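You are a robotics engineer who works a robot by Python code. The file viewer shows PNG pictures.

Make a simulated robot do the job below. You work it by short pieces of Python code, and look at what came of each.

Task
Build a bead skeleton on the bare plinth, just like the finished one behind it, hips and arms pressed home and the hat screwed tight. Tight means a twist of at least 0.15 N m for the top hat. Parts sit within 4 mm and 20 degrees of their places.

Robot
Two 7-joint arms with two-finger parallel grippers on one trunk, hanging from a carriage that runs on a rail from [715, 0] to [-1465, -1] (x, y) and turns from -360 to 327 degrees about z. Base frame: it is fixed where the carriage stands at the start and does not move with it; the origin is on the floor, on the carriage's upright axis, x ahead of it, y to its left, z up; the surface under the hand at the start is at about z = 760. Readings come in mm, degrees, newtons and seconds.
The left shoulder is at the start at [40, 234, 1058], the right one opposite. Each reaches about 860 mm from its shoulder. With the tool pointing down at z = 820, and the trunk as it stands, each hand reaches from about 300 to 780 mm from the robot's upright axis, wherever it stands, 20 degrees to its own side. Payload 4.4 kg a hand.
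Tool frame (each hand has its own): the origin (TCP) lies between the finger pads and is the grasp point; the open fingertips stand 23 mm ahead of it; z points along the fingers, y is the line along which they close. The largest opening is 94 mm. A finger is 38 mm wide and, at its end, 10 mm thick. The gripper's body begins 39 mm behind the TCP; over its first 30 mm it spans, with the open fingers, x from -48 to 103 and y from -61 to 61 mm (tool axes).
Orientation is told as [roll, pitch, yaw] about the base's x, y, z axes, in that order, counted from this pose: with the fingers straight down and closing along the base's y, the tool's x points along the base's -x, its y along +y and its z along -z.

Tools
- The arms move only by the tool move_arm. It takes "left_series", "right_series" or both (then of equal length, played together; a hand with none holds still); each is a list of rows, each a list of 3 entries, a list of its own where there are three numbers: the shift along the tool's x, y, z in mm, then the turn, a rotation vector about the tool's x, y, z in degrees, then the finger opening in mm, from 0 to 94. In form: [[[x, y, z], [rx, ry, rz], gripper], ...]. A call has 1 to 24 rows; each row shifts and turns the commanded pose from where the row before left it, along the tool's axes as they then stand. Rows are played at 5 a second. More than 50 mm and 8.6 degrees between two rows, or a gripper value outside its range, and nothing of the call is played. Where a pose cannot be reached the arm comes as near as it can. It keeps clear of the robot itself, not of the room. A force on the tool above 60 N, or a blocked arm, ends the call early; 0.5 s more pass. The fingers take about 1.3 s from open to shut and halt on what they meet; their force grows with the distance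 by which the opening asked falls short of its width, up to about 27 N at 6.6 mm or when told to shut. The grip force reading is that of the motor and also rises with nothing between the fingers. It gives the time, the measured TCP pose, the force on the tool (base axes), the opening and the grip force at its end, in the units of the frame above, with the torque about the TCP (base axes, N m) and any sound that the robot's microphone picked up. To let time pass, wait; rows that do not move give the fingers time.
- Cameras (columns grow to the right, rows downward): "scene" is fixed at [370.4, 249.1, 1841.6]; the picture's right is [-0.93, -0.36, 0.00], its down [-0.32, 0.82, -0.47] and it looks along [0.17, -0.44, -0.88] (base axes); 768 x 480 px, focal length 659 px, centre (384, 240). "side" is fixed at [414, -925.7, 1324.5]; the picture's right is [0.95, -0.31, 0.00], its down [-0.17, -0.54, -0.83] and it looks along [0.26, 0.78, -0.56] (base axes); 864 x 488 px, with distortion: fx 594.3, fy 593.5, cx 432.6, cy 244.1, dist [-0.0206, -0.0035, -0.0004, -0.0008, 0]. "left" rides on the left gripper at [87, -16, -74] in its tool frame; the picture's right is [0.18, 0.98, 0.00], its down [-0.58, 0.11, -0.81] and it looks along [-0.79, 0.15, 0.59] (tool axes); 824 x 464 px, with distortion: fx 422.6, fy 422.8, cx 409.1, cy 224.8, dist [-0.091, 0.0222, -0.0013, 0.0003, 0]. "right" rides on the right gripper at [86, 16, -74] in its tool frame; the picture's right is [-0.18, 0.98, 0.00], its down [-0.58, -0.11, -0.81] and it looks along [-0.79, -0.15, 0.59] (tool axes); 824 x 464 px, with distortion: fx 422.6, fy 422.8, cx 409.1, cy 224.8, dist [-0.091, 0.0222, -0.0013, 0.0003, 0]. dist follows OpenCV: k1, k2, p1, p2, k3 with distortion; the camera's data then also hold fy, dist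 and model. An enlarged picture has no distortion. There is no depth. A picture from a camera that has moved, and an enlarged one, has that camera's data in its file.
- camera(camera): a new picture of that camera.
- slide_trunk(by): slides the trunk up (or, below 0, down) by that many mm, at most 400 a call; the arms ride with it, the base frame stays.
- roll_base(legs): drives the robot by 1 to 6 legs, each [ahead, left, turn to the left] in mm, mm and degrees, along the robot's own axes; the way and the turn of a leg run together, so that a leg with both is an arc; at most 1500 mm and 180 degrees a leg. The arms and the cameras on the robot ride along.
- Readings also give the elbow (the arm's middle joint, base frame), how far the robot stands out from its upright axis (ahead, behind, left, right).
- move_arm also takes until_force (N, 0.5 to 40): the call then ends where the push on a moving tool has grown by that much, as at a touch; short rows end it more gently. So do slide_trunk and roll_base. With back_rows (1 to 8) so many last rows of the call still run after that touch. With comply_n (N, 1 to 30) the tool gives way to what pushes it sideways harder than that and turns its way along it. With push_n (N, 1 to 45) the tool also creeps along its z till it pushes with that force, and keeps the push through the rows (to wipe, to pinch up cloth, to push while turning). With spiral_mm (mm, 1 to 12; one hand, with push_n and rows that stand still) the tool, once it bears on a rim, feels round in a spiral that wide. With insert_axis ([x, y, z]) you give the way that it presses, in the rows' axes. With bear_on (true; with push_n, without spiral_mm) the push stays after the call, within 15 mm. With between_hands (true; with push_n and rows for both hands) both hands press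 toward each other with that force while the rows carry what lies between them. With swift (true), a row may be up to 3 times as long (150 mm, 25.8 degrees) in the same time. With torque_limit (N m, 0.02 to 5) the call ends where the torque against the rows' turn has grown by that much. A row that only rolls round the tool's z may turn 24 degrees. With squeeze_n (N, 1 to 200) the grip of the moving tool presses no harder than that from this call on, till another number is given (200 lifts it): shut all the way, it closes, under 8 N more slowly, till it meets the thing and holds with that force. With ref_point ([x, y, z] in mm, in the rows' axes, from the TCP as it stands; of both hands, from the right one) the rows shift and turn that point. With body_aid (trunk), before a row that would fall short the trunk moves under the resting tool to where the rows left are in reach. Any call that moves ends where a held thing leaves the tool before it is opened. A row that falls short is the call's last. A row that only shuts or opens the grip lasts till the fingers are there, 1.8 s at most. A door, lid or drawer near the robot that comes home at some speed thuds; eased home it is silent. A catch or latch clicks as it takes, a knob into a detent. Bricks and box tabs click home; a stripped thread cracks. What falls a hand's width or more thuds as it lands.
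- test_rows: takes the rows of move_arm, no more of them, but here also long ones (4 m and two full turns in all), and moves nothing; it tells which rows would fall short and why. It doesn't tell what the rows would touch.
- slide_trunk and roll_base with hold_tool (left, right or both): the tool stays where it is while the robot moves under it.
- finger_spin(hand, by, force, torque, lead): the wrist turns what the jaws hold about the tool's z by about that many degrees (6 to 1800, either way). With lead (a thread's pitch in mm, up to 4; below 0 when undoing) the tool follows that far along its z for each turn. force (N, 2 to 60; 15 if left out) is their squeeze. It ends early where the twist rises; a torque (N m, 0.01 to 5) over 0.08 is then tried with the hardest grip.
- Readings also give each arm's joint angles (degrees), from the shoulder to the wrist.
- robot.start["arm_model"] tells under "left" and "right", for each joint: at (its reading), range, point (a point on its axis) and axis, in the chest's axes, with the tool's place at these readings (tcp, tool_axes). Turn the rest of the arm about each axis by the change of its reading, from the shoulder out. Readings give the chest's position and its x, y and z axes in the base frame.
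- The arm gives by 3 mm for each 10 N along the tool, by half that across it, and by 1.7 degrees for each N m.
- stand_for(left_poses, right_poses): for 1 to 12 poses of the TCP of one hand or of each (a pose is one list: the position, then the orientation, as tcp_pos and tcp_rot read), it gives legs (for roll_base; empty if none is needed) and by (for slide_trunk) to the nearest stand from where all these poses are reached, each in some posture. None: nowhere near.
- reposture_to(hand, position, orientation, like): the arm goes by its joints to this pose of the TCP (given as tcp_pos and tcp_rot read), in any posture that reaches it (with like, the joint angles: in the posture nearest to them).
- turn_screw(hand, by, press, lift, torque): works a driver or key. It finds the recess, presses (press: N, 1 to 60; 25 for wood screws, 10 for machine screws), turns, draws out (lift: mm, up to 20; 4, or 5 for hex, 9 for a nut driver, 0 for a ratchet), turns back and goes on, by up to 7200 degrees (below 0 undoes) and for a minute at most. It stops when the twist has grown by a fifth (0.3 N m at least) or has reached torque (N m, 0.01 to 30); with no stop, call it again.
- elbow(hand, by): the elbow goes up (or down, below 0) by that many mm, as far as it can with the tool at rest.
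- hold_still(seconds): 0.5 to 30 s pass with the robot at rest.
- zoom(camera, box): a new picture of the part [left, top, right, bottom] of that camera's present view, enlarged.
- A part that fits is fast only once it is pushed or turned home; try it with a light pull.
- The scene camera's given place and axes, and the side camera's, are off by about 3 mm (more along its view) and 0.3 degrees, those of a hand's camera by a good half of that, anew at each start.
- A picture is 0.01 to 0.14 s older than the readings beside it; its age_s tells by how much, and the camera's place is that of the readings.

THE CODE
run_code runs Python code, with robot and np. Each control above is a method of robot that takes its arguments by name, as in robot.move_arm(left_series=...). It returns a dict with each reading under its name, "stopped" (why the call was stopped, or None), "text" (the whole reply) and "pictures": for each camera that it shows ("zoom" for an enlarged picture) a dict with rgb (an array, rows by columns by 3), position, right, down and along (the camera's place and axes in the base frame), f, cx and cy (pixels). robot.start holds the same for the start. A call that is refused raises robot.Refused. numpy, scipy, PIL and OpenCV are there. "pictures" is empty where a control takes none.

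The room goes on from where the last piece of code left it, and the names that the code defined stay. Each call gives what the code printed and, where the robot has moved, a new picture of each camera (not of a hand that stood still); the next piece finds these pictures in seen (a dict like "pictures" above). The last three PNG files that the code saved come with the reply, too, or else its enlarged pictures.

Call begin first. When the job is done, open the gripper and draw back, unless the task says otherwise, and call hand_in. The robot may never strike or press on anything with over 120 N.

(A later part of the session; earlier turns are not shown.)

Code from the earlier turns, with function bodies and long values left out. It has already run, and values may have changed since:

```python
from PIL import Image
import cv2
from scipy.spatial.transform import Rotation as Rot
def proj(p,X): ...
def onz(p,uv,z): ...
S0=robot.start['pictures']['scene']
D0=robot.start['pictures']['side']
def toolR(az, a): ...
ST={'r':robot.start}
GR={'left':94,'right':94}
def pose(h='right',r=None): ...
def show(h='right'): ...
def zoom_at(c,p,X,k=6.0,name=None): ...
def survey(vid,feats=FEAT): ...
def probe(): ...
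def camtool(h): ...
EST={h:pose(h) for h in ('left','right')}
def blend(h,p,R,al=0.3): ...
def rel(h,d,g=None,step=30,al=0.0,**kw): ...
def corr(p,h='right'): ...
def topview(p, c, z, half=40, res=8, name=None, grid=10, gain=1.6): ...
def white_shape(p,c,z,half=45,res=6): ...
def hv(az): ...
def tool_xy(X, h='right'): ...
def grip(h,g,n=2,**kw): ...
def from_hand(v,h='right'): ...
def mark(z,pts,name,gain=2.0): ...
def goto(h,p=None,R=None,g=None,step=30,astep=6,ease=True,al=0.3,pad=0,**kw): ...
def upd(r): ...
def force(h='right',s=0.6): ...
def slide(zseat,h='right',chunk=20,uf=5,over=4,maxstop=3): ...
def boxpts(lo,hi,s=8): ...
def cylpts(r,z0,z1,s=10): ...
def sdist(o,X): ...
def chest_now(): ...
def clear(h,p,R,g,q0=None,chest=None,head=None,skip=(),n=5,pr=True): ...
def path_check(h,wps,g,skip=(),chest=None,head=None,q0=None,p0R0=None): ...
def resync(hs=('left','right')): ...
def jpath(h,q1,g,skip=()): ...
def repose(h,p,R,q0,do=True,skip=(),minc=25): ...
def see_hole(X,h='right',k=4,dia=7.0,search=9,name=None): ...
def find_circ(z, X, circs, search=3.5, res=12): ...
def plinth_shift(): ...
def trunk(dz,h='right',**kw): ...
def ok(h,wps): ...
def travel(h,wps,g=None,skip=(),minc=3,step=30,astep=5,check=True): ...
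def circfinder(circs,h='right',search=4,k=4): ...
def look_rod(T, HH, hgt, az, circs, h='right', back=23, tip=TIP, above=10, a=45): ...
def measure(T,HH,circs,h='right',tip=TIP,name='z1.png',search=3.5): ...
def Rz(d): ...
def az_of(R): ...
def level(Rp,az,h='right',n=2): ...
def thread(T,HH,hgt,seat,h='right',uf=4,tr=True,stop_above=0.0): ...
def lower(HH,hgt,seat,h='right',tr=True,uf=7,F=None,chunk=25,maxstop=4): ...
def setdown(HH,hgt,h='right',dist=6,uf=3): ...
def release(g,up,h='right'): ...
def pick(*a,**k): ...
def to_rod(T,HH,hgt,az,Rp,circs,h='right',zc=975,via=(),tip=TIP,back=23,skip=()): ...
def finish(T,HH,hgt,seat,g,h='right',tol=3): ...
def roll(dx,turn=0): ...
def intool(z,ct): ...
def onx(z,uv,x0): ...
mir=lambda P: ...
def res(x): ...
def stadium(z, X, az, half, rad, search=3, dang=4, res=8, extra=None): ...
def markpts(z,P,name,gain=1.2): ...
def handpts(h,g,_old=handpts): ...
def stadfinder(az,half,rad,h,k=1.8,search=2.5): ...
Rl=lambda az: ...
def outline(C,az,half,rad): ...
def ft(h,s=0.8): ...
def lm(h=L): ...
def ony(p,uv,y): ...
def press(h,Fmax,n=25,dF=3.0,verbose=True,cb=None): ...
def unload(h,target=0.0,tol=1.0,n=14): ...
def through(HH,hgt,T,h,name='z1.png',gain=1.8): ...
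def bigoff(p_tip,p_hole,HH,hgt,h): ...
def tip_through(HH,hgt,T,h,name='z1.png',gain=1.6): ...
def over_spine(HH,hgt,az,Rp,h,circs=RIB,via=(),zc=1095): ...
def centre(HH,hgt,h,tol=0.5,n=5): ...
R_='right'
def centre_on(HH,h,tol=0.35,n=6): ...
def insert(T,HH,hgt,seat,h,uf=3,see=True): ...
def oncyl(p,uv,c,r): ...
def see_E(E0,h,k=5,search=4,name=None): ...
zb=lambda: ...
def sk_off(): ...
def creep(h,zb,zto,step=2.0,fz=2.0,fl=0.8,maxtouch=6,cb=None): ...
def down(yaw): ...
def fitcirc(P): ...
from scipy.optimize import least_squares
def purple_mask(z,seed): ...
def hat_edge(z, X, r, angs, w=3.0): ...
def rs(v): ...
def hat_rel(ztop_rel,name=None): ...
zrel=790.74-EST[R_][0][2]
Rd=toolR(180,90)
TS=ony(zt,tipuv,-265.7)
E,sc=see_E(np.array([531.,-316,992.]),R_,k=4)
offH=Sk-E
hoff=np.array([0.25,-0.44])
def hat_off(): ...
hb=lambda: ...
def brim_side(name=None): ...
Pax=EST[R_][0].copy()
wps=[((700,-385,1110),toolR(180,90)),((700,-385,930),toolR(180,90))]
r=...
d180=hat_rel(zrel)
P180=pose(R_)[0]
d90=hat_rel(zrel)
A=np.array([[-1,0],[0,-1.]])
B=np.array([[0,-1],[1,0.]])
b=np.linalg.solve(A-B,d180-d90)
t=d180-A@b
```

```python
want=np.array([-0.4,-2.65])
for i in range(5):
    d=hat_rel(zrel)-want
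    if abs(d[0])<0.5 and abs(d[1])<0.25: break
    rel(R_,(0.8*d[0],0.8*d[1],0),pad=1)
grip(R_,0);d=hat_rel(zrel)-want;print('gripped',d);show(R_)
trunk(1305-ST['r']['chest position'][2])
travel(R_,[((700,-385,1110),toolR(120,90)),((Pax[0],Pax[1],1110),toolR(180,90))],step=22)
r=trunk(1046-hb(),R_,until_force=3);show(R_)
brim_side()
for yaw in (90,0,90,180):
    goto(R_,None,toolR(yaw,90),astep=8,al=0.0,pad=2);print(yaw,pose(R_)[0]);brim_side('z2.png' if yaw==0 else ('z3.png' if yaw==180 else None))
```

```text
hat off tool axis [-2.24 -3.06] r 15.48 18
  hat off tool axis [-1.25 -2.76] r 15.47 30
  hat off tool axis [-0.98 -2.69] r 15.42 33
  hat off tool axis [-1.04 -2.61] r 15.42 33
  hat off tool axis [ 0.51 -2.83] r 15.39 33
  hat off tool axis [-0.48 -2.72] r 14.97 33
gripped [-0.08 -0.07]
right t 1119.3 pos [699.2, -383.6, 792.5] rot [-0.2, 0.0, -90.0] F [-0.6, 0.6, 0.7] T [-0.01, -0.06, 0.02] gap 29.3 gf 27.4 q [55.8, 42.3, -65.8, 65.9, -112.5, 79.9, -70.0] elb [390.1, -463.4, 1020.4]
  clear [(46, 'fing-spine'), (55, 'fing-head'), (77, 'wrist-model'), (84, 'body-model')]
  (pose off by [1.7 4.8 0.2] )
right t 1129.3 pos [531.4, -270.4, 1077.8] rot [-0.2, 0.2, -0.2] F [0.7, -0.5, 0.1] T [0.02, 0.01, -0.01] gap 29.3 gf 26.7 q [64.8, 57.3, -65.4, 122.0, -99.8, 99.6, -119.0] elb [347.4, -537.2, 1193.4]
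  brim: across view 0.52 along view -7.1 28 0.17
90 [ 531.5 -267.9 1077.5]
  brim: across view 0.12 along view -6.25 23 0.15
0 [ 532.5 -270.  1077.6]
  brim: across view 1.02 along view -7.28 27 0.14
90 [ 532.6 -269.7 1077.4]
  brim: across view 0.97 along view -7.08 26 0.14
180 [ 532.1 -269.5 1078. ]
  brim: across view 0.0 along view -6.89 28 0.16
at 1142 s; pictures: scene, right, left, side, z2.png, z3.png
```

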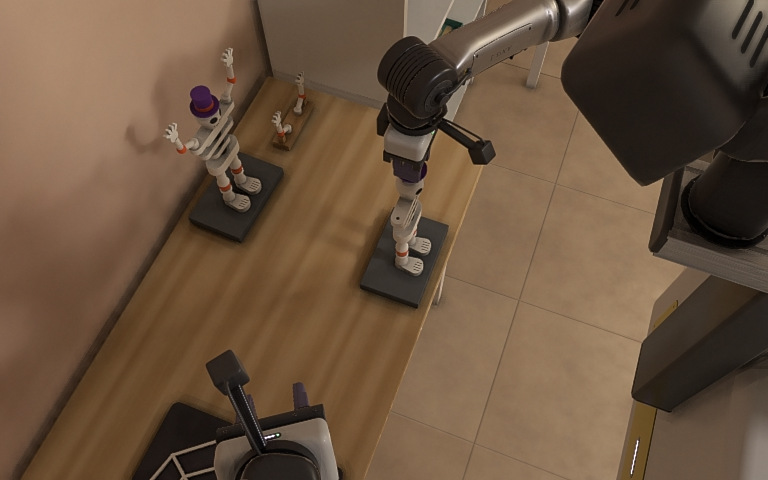

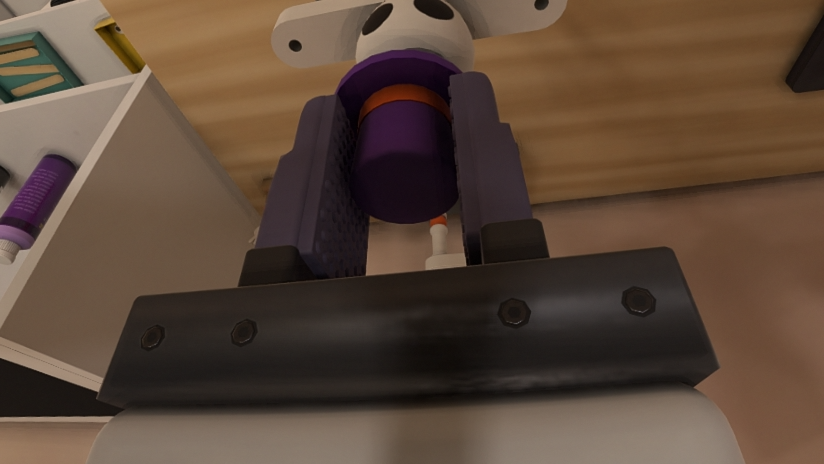

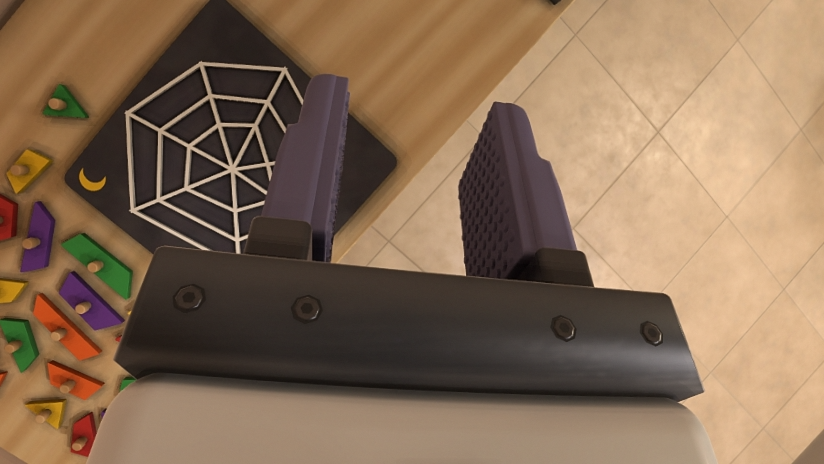

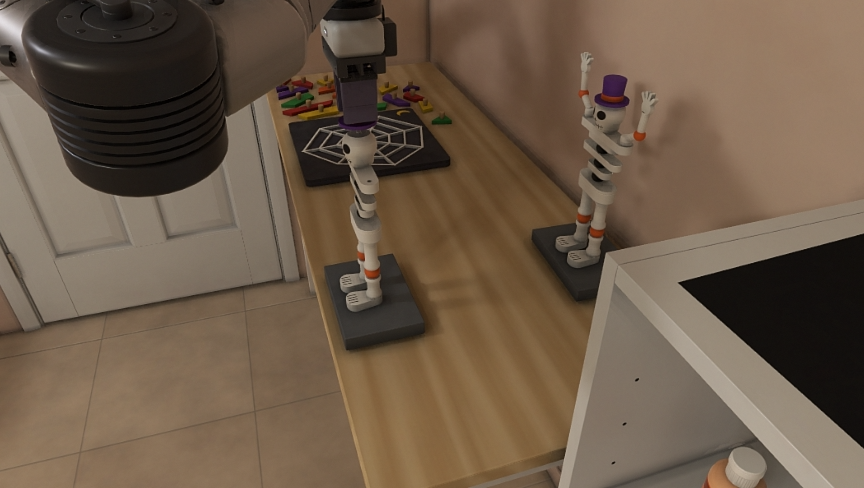

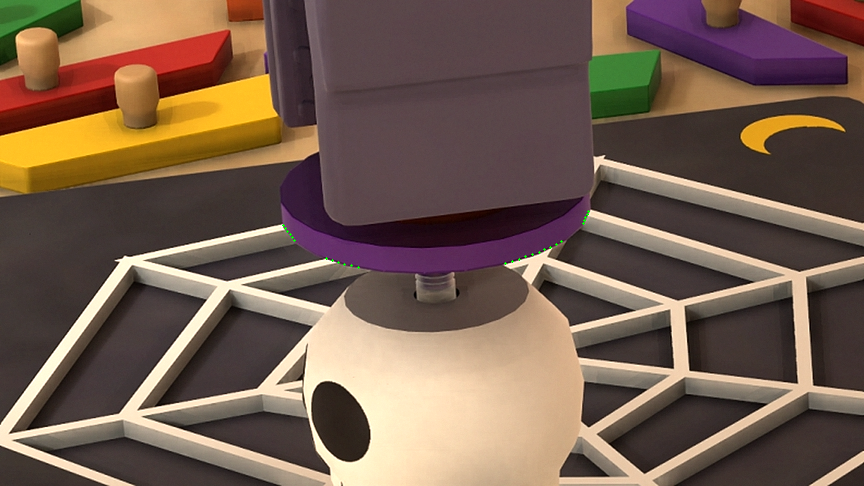

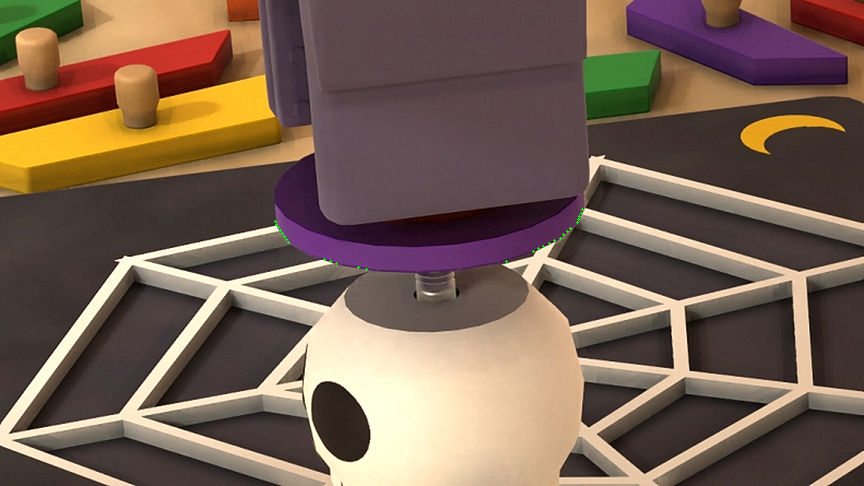

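```python
def hat_off():
    E2,sc=see_E(E,R_,k=4,search=5);d=(E2+offH-EST[R_][0])[:2]-hoff;print('  axis off hat',d.round(2),round(sc,1));return d
vv=(TS-D0['position'])[:2];vv/=np.linalg.norm(vv);nn=np.array([vv[1],-vv[0]]);print(vv,nn)
def hat_err():
    d=hat_off();a,_=brim_side()
    dy=d[1];dx=(-a-nn[1]*dy)/nn[0];print('   need',round(dx,2),round(dy,2));return np.array([dx,dy])
for i in range(6):
    d=hat_err()
    if np.linalg.norm(d)<0.35: break
    rel(R_,(0.85*d[0],0.85*d[1],0),pad=1)
show(R_);brim_side('z1.png')
zt=zoom_at('side',D0,np.array([535,-266,1038.]),14,'z2.png')
```

```text
[0.18 0.98] [ 0.98 -0.18]
  axis off hat [0.8  3.45] 24.1
  brim: across view 0.01 along view -6.84 27 0.13
   need 0.63 3.45
  axis off hat [0.6 0.1] 24.5
  brim: across view 0.05 along view -2.82 28 0.08
   need -0.03 0.1
right t 1142.3 pos [532.0, -267.2, 1078.7] rot [-0.1, -0.1, 0.0] F [-0.3, 0.9, -0.1] T [-0.01, 0.0, 0.0] gap 29.3 gf 27.0 q [66.5, 57.2, -67.5, 122.2, -99.5, 98.5, -118.5] elb [350.5, -535.1, 1196.4]
  brim: across view 0.05 along view -2.81 27 0.1
at 1142 s; pictures: scene, right, side, z1.png, z2.png
```

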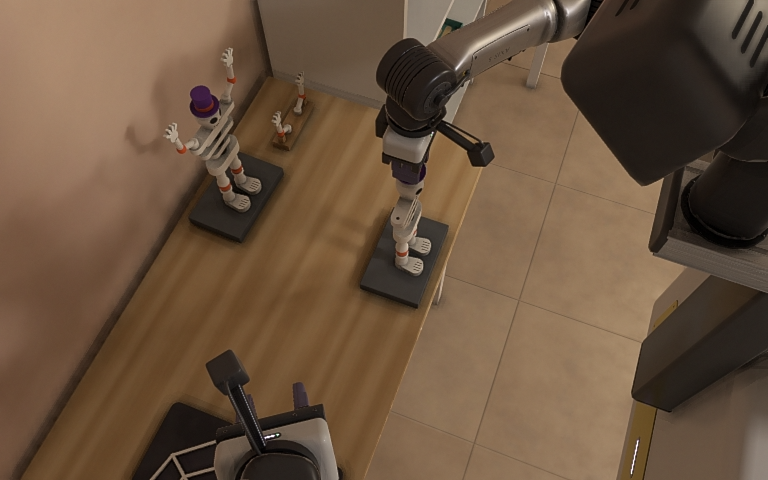

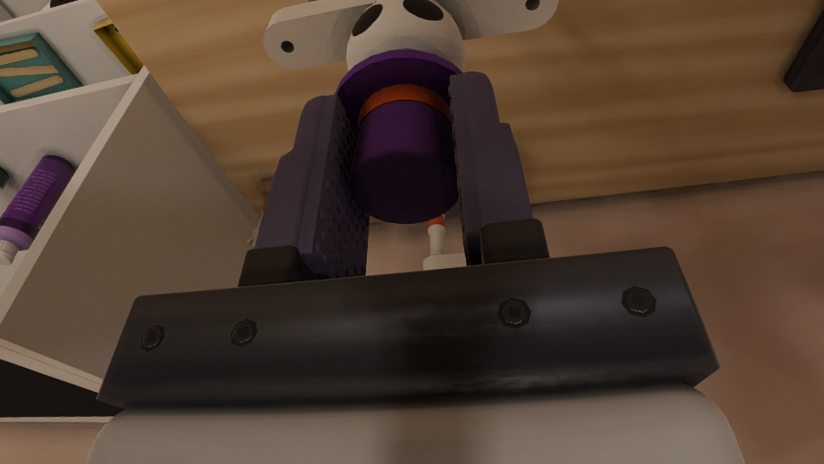

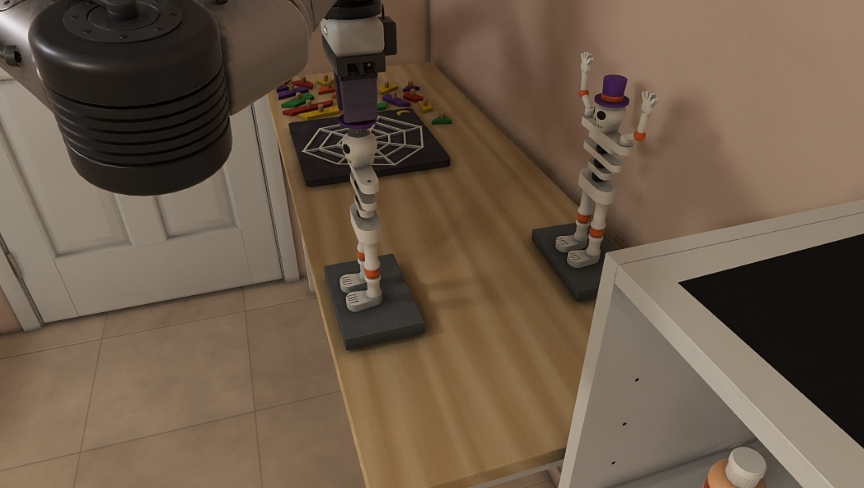

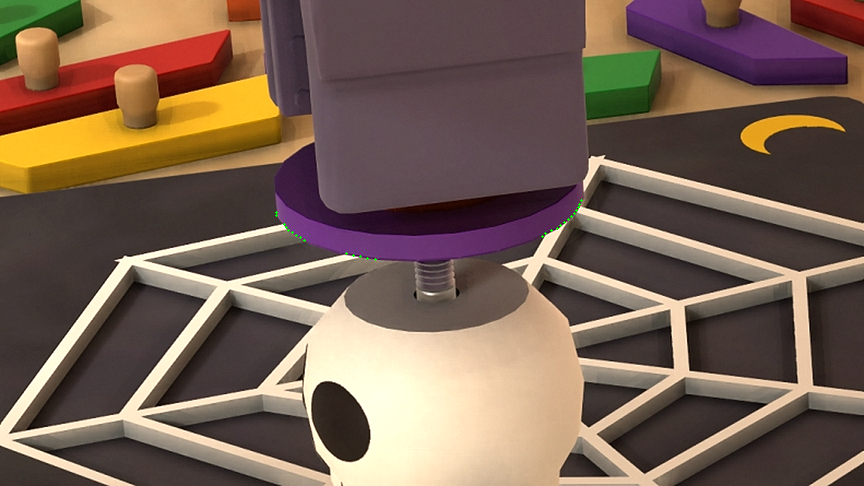

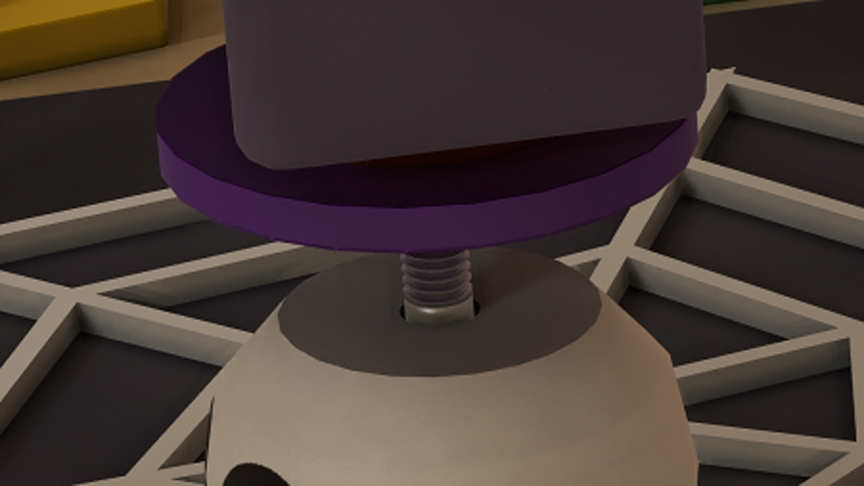

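```python
def creep2(h,zb,zto,step=1.0,fz=1.5,fl=0.8):
    while zb()>zto+0.2:
        r=trunk(-min(step,zb()-zto),h,until_force=3.5);F,Tq=ft(h,0.6)
        print('  bottom',round(zb(),1),F,Tq,'STOP' if r['stopped'] else '')
        if F[2]>fz or r['stopped']: return False
        if np.hypot(F[0],F[1])>fl: rel(h,np.r_[np.clip(F[:2]*0.25,-0.6,0.6),0],pad=1)
    return True
creep2(R_,hb,1031)
hat_err();brim_side('z1.png');show(R_)
```

```text
bottom 1045.0 [-0.03  0.08 -0.14] [ 0.   -0.01  0.01] 
  bottom 1044.0 [-0.03 -0.42 -0.03] [-0.03 -0.01 -0.04] 
  bottom 1043.0 [-0.55 -0.09 -0.39] [ 0.01  0.01 -0.01] 
  bottom 1042.0 [ 0.05 -0.09  0.13] [ 0.01  0.   -0.04] 
  bottom 1041.0 [ 0.2   0.16 -0.15] [-0.01 -0.03  0.02] 
  bottom 1040.0 [-0.03  0.2  -0.3 ] [ 0.01  0.01 -0.03] 
  bottom 1039.0 [ 0.11  0.13 -0.09] [ 0.01  0.   -0.01] 
  bottom 1038.0 [ 0.09  0.17 -0.06] [-0.01  0.   -0.03] 
  bottom 1037.0 [-0.04  0.45 -0.08] [-0.02  0.01  0.02] 
  bottom 1036.0 [-0.13 -0.09  0.01] [-0.02 -0.01 -0.02] 
  bottom 1035.0 [-0.1   0.13 -0.08] [0.   0.   0.01] 
STOPPED: the force on the tool changed by as much as was asked; the commanded pose is now the measured o
  bottom 1033.2 [ 0.18 -0.1   0.38] [-0.03  0.04 -0.04] STOP
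  axis off hat [0.02 0.68] 22.9
  brim: across view -0.02 along view 0.34 28 0.12
   need 0.14 0.68
  brim: across view -0.02 along view 0.34 28 0.09
right t 1157.6 pos [531.6, -265.3, 1066.2] rot [0.0, 0.0, 0.0] F [0.5, -0.8, 0.1] T [-0.03, 0.04, -0.04] gap 29.3 gf 27.2 q [67.3, 57.5, -68.6, 122.2, -99.1, 98.0, -118.4] elb [354.0, -534.8, 1188.0]
at 1158 s; pictures: scene, right, left, side, z1.png
```

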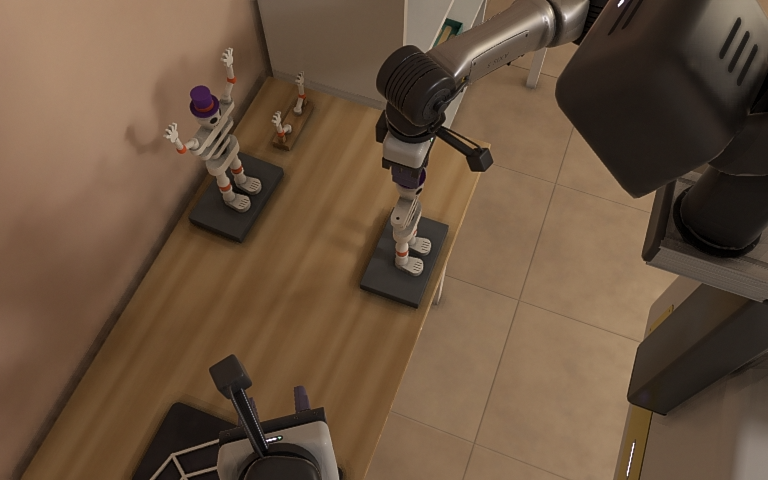

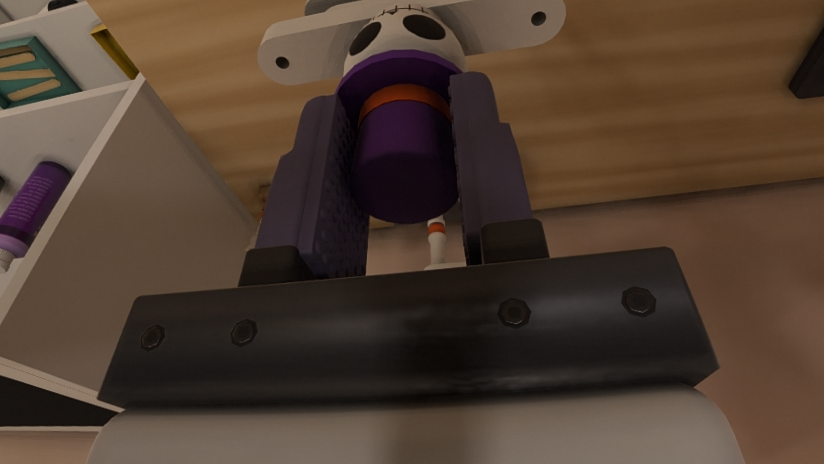

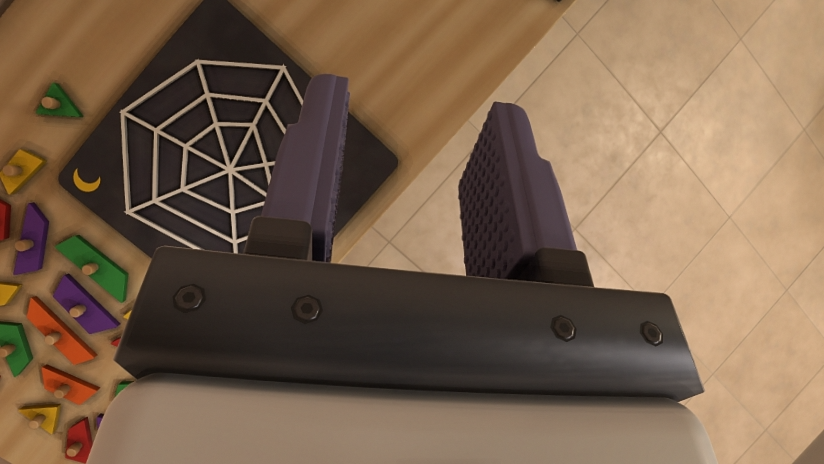

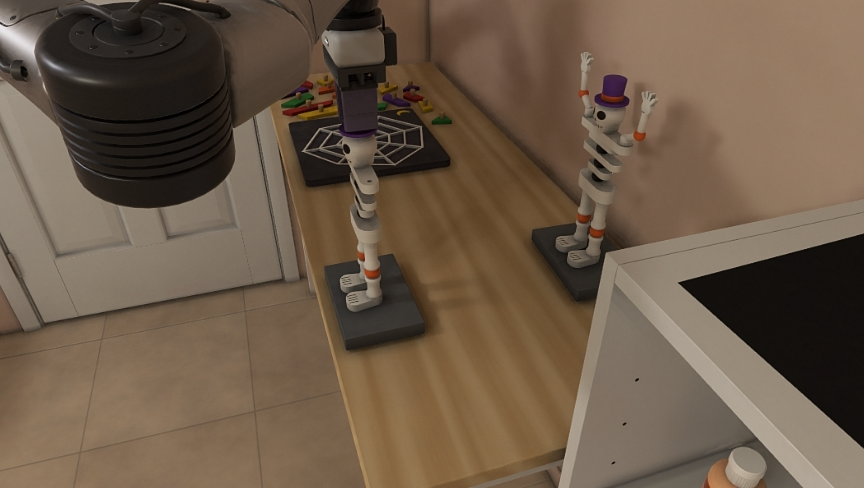

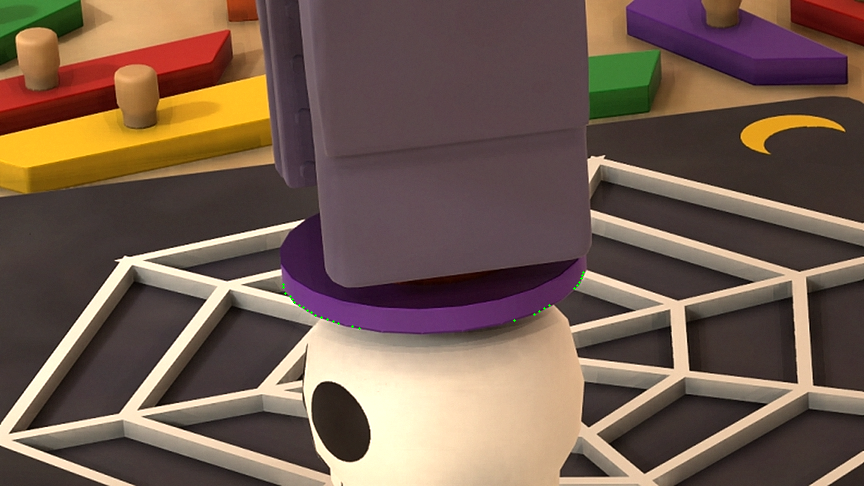

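```python
def yawnow(): R=pose(R_)[1];return np.degrees(np.arctan2(R[1,0],R[0,0]))
def stroke(deg,step=10,push=3,comply=2,tl=0.12,g=0):
    n=int(round(abs(deg)/step));kw={}
    if push: kw['push_n']=push
    if comply: kw['comply_n']=comply
    if tl: kw['torque_limit']=tl
    r=upd(robot.move_arm(right_series=[[[0,0,0],[0,0,deg/n],g]]*n,**kw));resync([R_])
    F,Tq=ft(R_,0.6);print('  yaw',round(yawnow(),1),pose(R_)[0],ST['r']['right_tcp_rot'][:2],F,Tq,'j7',ST['r']['right_joint angles'][6]);return r
def brim_z(name=None):
    z=zoom_at('side',D0,np.array([535,-266,1030.]),8,name)
    X=np.array([TS[0],TS[1],TS[2]+hb()-1040])
    for k in range(2):
        e=hat_edge(z,X,22.85,np.arange(-170,-30,3),w=5.0 if k==0 else 2.5);P=np.array([onz(z,tuple(u),X[2]) for u in e])
        s=least_squares(lambda v:np.hypot(*(P[:,:2]-v).T)-22.85,X[:2],loss='soft_l1',f_scale=0.15);X[:2]=s.x
    Y=ony(z,proj(z,X)[0],TS[1]);print('  brim bottom: x off',round(Y[0]-TS[0],2),'above skull',round(Y[2]-1031.6,2));return Y
brim_z()
r=stroke(90);print(r['text'][:600])
brim_z('z1.png')
```

```text
brim bottom: x off 0.04 above skull 3.99
  yaw 89.9 [ 531.5 -265.5 1065.9] [0.1, 0.0] [-0.97 -0.21  2.56] [-0.07  0.    0.03] j7 -28.8
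time: 1159.9
left_tcp_pos: [522.4, 149.3, 1195.3]
left_tcp_rot: [0.3, 45.1, 125.2]
left_wrist_force: [-0.4, -0.1, 0.4]
left_torque: [0.01, 0.01, 0.01]
left_finger_gap: 39.7
left_grasp_force: 0.0
left_joint angles: [70.1, 58.0, -57.3, 136.8, -102.3, 66.2, 22.6]
left_elbow: [355.0, 537.4, 1204.1]
right_tcp_pos: [531.5, -265.5, 1065.9]
right_tcp_rot: [0.0, 0.1, -89.9]
right_wrist_force: [-1.8, 0.6, 2.8]
right_torque: [-0.04, 0.01, 0.01]
right_finger_gap: 29.3
right_grasp_force: 27.3
right_joint angles: [63.2, 56.5, -63.5, 122.2, -100.4, 100.6, -29.0]
right_elbow: [349.4, -531.5, 1174.2]
right joi
  brim bottom: x off 0.21 above skull 3.68
at 1161 s; pictures: scene, right, side, z1.png
```

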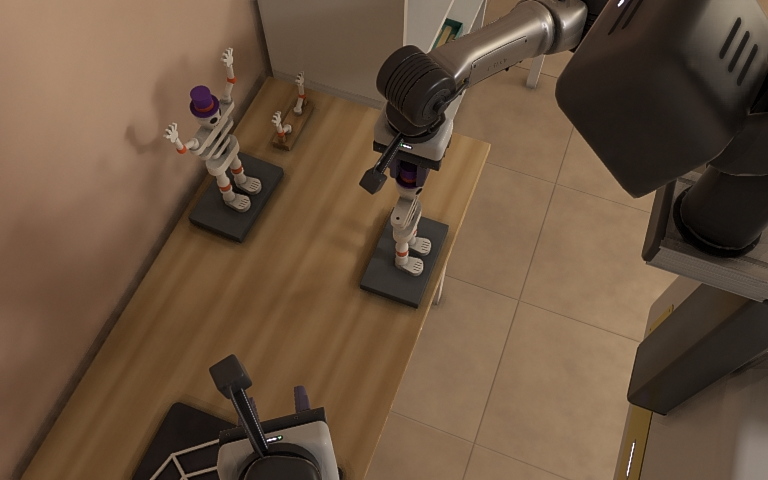

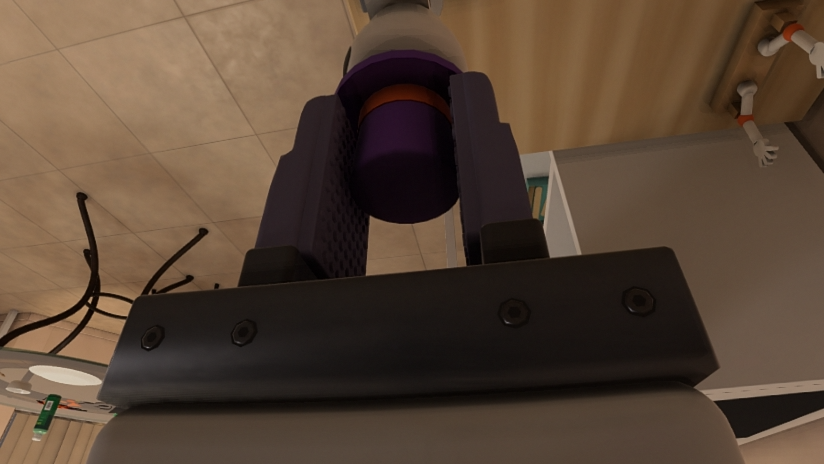

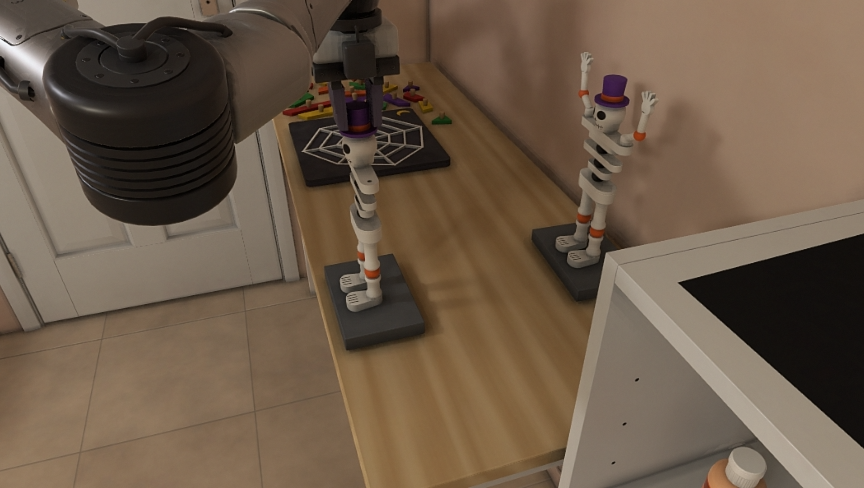

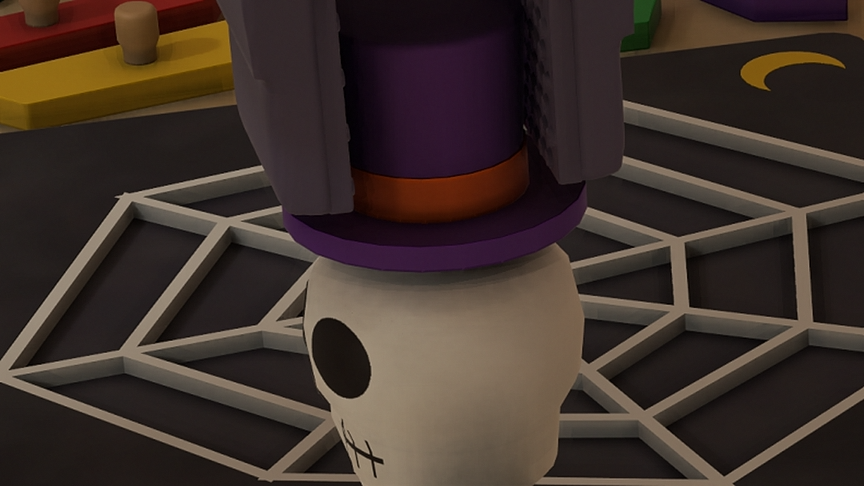

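```python
r=stroke(90);brim_z()
r=stroke(90);brim_z('z1.png')
```

```text
yaw -0.2 [ 531.5 -265.3 1065.7] [0.1, 0.1] [-0.58 -0.12  3.2 ] [-0.03  0.04  0.02] j7 60.6
  brim bottom: x off 0.12 above skull 3.46
  yaw -90.4 [ 531.  -265.2 1065.9] [0.2, 0.1] [-0.47  0.37  3.1 ] [0.01 0.04 0.02] j7 149.9
  brim bottom: x off 0.08 above skull 3.19
at 1166 s; pictures: scene, right, side, z1.png
```

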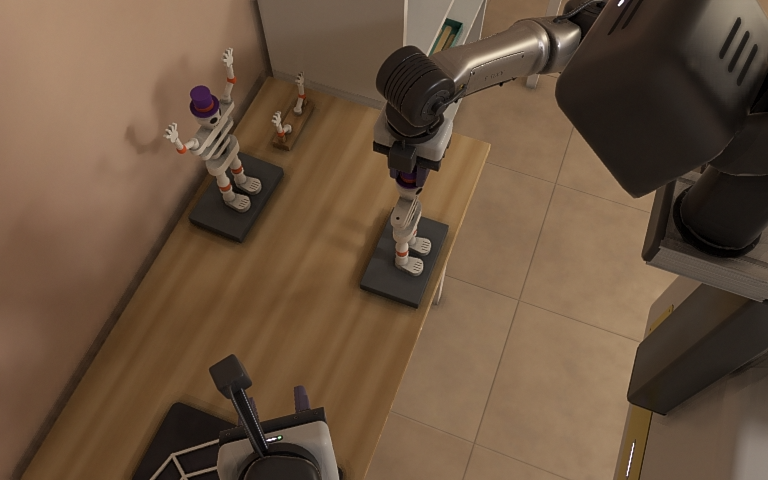

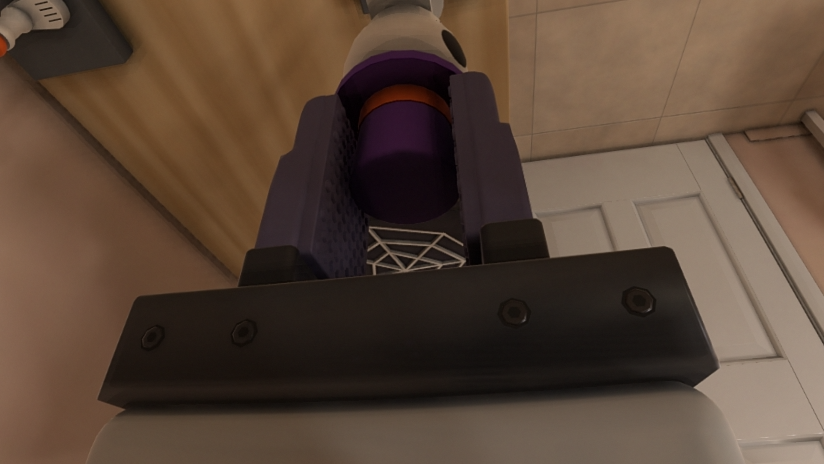

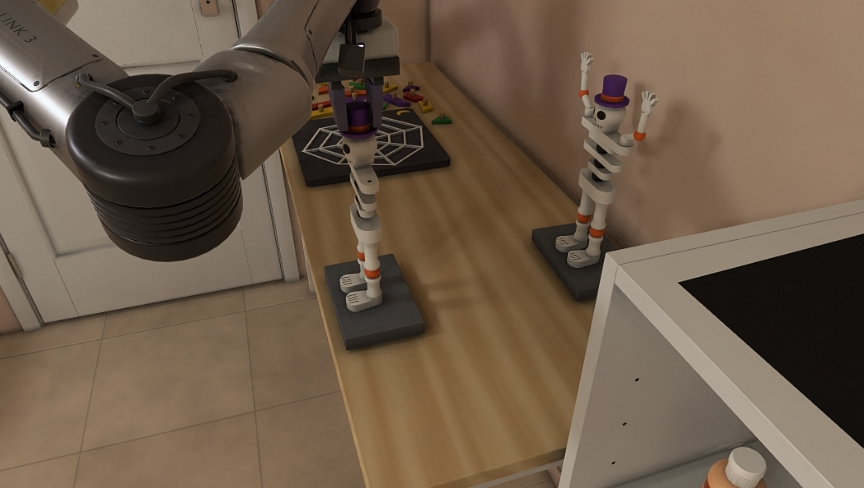

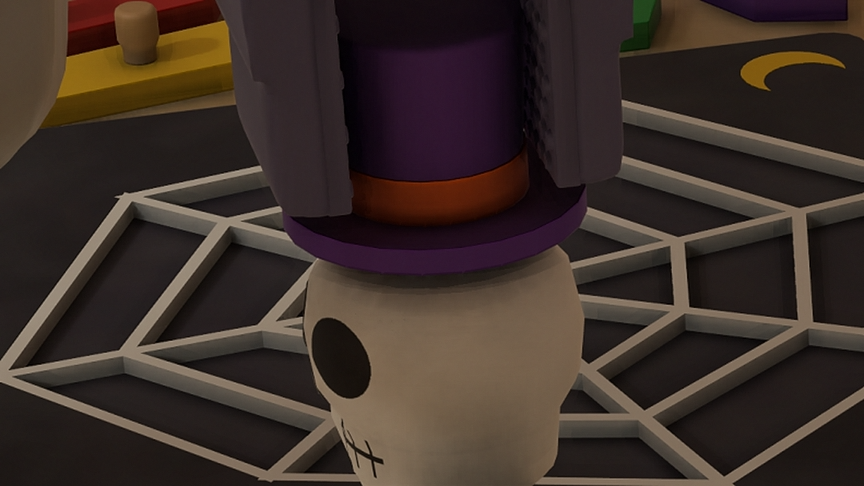

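```python
def regrip(back,above):
    grip(R_,42,3)
    n=int(np.ceil(back/22));upd(robot.move_arm(right_series=[[[0,0,-0.9],[0,0,0],42]]+[[[0,0,0],[0,0,-back/n],42]]*n+[[[0,0,0],[0,0,0],42]]*2));resync([R_])
    yw=yawnow()
    if np.hypot(*ST['r']['right_tcp_rot'][:2])>0.35: goto(R_,None,toolR(yw,90),pad=1,al=0.0)
    # height: TCP 33 mm over the brim's bottom
    dz=1029.3+above+33.3-EST[R_][0][2]
    if abs(dz)>1.2: trunk(np.clip(dz,-2,2),R_,until_force=3)
    for i in range(4):
        zr=zrel+(1029.3+above+33-EST[R_][0][2])
        d=hat_rel(zrel);t=Rz(-yw)[:2,:2]@d-np.array([-2.7,0.45]);print('   in tool',t.round(2))
        if abs(t[1])<0.3: break
        m=Rz(yw)[:2,:2]@np.array([0,0.85*t[1]]);rel(R_,(m[0],m[1],0),pad=1)
    r=upd(robot.move_arm(right_series=[[[0,0,0],[0,0,0],0]]*2));GR[R_]=0
    F,Tq=ft(R_,0.6);print('  regripped',pose(R_)[0],F,Tq,ST['r']['right_finger_gap'])
Y=brim_z();above=Y[2]-1031.6
regrip(270,above)
for k in range(3):
    r=stroke(90,tl=0.08);Y=brim_z('z1.png')
    if r['stopped']: break
```

```text
brim bottom: x off 0.09 above skull 3.19
  hat off tool axis [ 3.33 -0.72] r 15.6 23
   in tool [-0.63  0.27]
  regripped [ 532.2 -266.5 1066.5] [-0.39  0.33  0.11] [ 0.01  0.02 -0.01] 29.2
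  yaw 89.8 [ 532.1 -266.7 1066.2] [-0.3, -0.2] [-1.06  0.54  3.52] [-0.04 -0.03  0.02] j7 -28.4
  brim bottom: x off 0.18 above skull 2.98
  yaw -0.2 [ 532.1 -266.5 1065.9] [0.0, -0.4] [-0.68  0.56  2.9 ] [0.01 0.06 0.02] j7 61.0
  brim bottom: x off 0.14 above skull 2.73
  yaw -90.1 [ 532.1 -266.5 1065.6] [0.2, -0.2] [-0.6   0.1   3.39] [0.03 0.04 0.03] j7 150.0
  brim bottom: x off 0.15 above skull 2.48
at 1182 s; pictures: scene, side, z1.png
```

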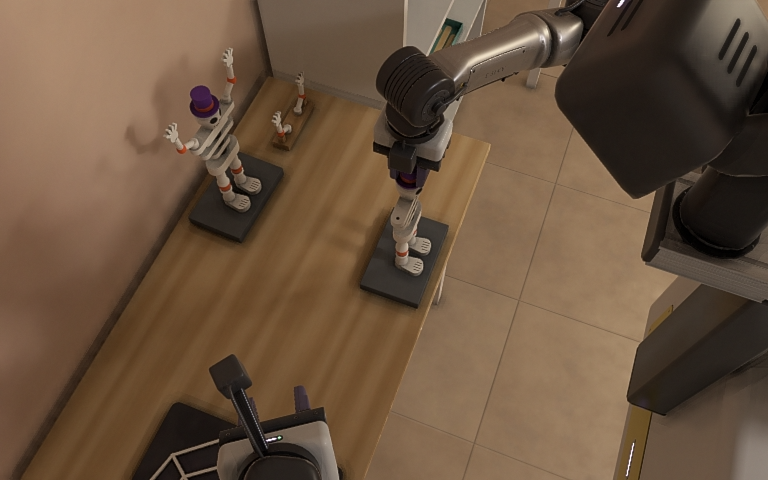

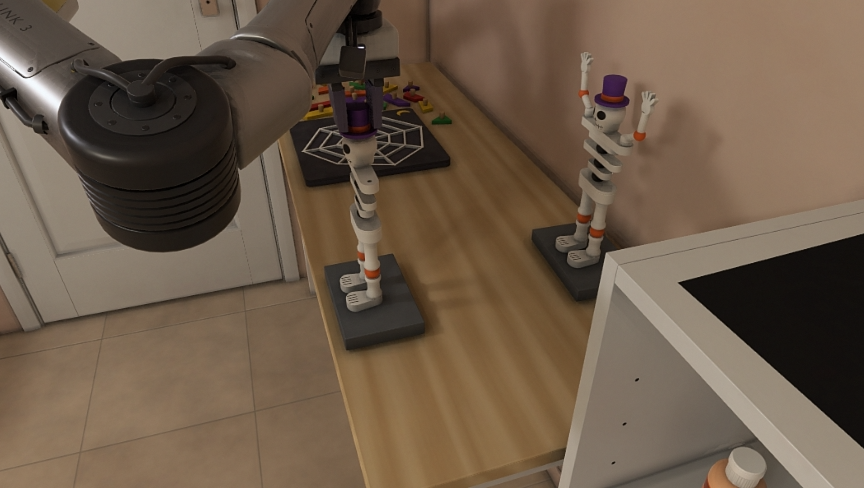

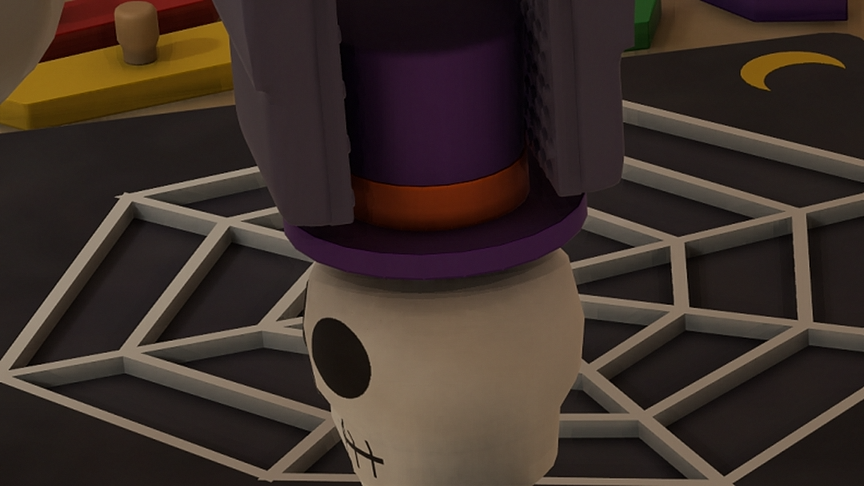

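```python
done=False
for rep in range(2):
    above=Y[2]-1031.6
    regrip(270,above)
    for k in range(3):
        r=stroke(90,tl=0.08);Y=brim_z('z1.png')
        if r['stopped']: done=True;break
    if done: break
```

```text
hat off tool axis [3.33 0.04] r 15.49 25
   in tool [-0.63 -0.48]
  hat off tool axis [ 3.51 -0.8 ] r 15.53 22
   in tool [-0.8   0.36]
  hat off tool axis [ 3.53 -0.84] r 15.52 22
   in tool [-0.83  0.4 ]
  hat off tool axis [3.11 0.09] r 15.45 27
   in tool [-0.41 -0.53]
  !! heard: pop
  regripped [ 531.4 -265.9 1064.3] [ 0.01 -0.14 -0.2 ] [ 0.02 -0.01  0.  ] 29.2
  yaw 89.8 [ 532.  -264.8 1063.5] [0.1, 0.2] [0.44 0.05 2.95] [ 0.03 -0.08  0.01] j7 -28.6
  brim bottom: x off 0.15 above skull 1.34
  yaw -0.2 [ 532.3 -265.1 1063.3] [0.1, 0.0] [-0.17  0.5   2.97] [-0.04  0.03  0.01] j7 60.7
  brim bottom: x off -0.03 above skull 1.1
  yaw -90.2 [ 532.  -265.2 1063. ] [0.1, 0.0] [ 0.19 -0.6   3.  ] [0.03 0.   0.04] j7 149.8
  brim bottom: x off -0.03 above skull 0.95
  hat off tool axis [ 3.07 -0.55] r 15.36 26
   in tool [-0.37  0.1 ]
  regripped [ 530.8 -265.6 1065.1] [-0.04 -0.06  0.06] [0.   0.02 0.02] 29.5
  yaw 90.0 [ 531.9 -263.4 1064.7] [-0.1, 0.1] [0.75 0.48 2.35] [ 0.02 -0.15  0.04] j7 -28.7
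  brim bottom: x off 0.19 above skull 0.74
  yaw -0.3 [ 531.1 -265.3 1064.4] [0.0, 0.0] [ 0.12 -0.32  2.59] [0.02 0.07 0.03] j7 61.0
  brim bottom: x off -1.15 above skull 0.66
  yaw -90.2 [ 531.  -265.2 1064.3] [-0.1, 0.2] [ 0.89 -1.14  3.31] [ 0.   -0.15  0.01] j7 150.1
  brim bottom: x off -0.7 above skull 0.95
at 1215 s; pictures: scene, side, z1.png
```

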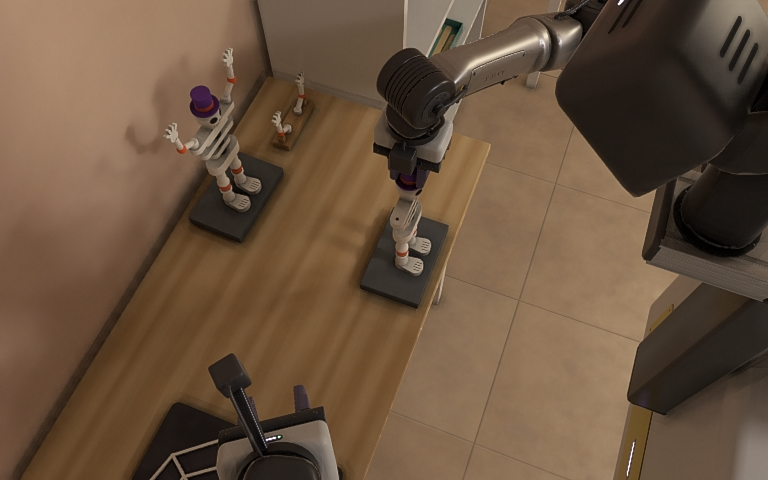

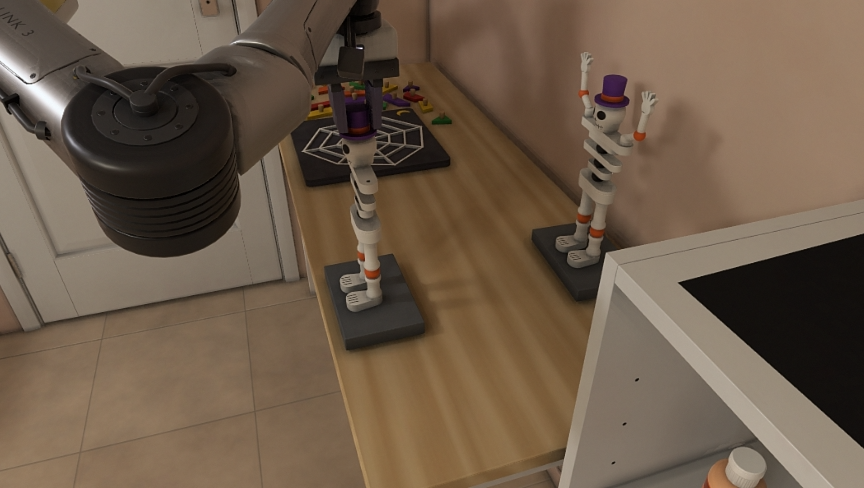

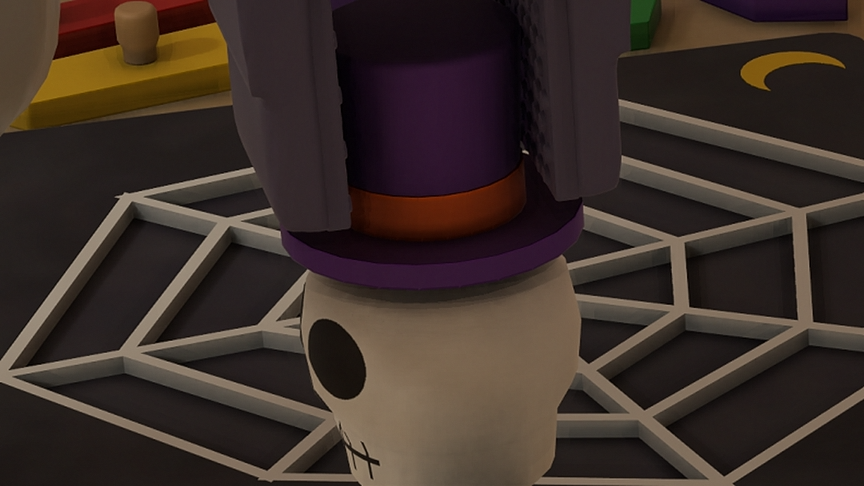

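```python
def pushdown(h,N,rows=8,comply=1,g=0):
    kw={'comply_n':comply} if comply else {}
    r=upd(robot.move_arm(**{h+'_series':[[[0,0,0],[0,0,0],g]]*rows},push_n=N,**kw));resync([h])
    F,Tq=ft(h,0.6);print('  push',N,pose(h)[0],ST['r'][h+'_tcp_rot'],F,Tq);return r
for N in (6,9):
    r=pushdown(R_,N);Y=brim_z()
    if 'snap' in r['text']: break
z=zoom_at('side',D0,np.array([535,-266,900.]),5,'z1.png')
```

```text
push 6 [ 531.5 -265.3 1064.2] [0.1, 0.2, 89.7] [ 0.05 -1.05  5.59] [ 0.   -0.04  0.02]
  brim bottom: x off -0.12 above skull 0.89
  push 9 [ 532.4 -266.9 1063.1] [0.0, 0.1, 89.7] [-0.11 -1.29  7.32] [ 0.04 -0.02  0.04]
  brim bottom: x off -0.08 above skull 0.37
at 1225 s; pictures: scene, side, z1.png
```

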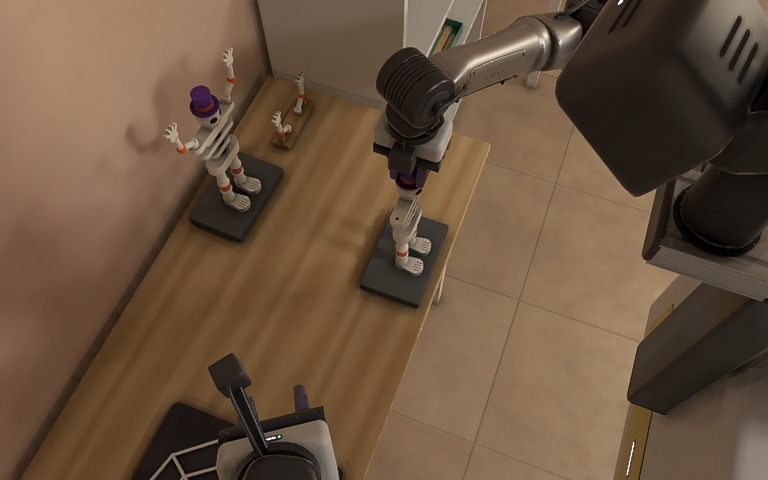

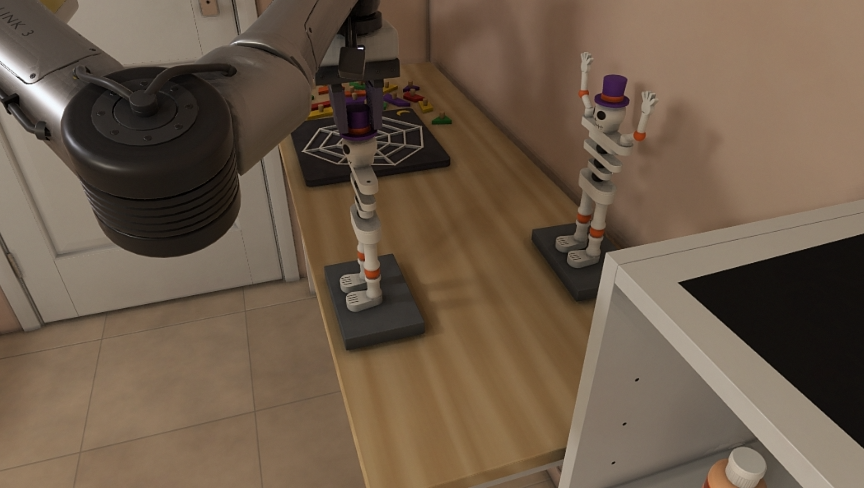

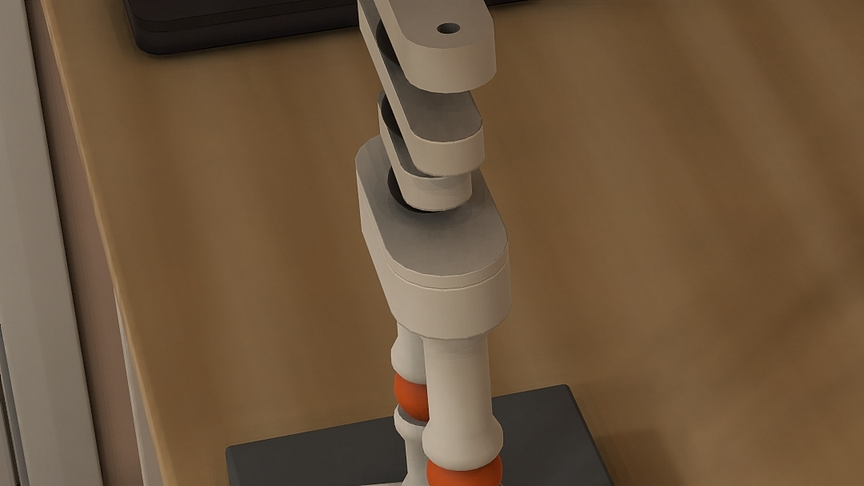

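```python
for N in (12,16):
    r=pushdown(R_,N,comply=2);Y=brim_z()
    if 'snap' in r['text']: break
z=zoom_at('side',D0,np.array([535,-266,900.]),5,'z1.png')
z=zoom_at('scene',S0,np.array([531,-266,930.]),6,'z2.png')
```

```text
push 12 [ 532.4 -267.2 1063. ] [-0.1, 0.1, 89.7] [ 0.25 -0.42 12.71] [ 0.    0.01 -0.01]
  brim bottom: x off 0.07 above skull 0.22
  push 16 [ 532.6 -267.1 1062.5] [-0.2, 0.2, 89.9] [-0.16  0.1  15.74] [0.01 0.03 0.02]
  brim bottom: x off 0.63 above skull 0.14
at 1230 s; pictures: scene, side, z1.png, z2.png
```

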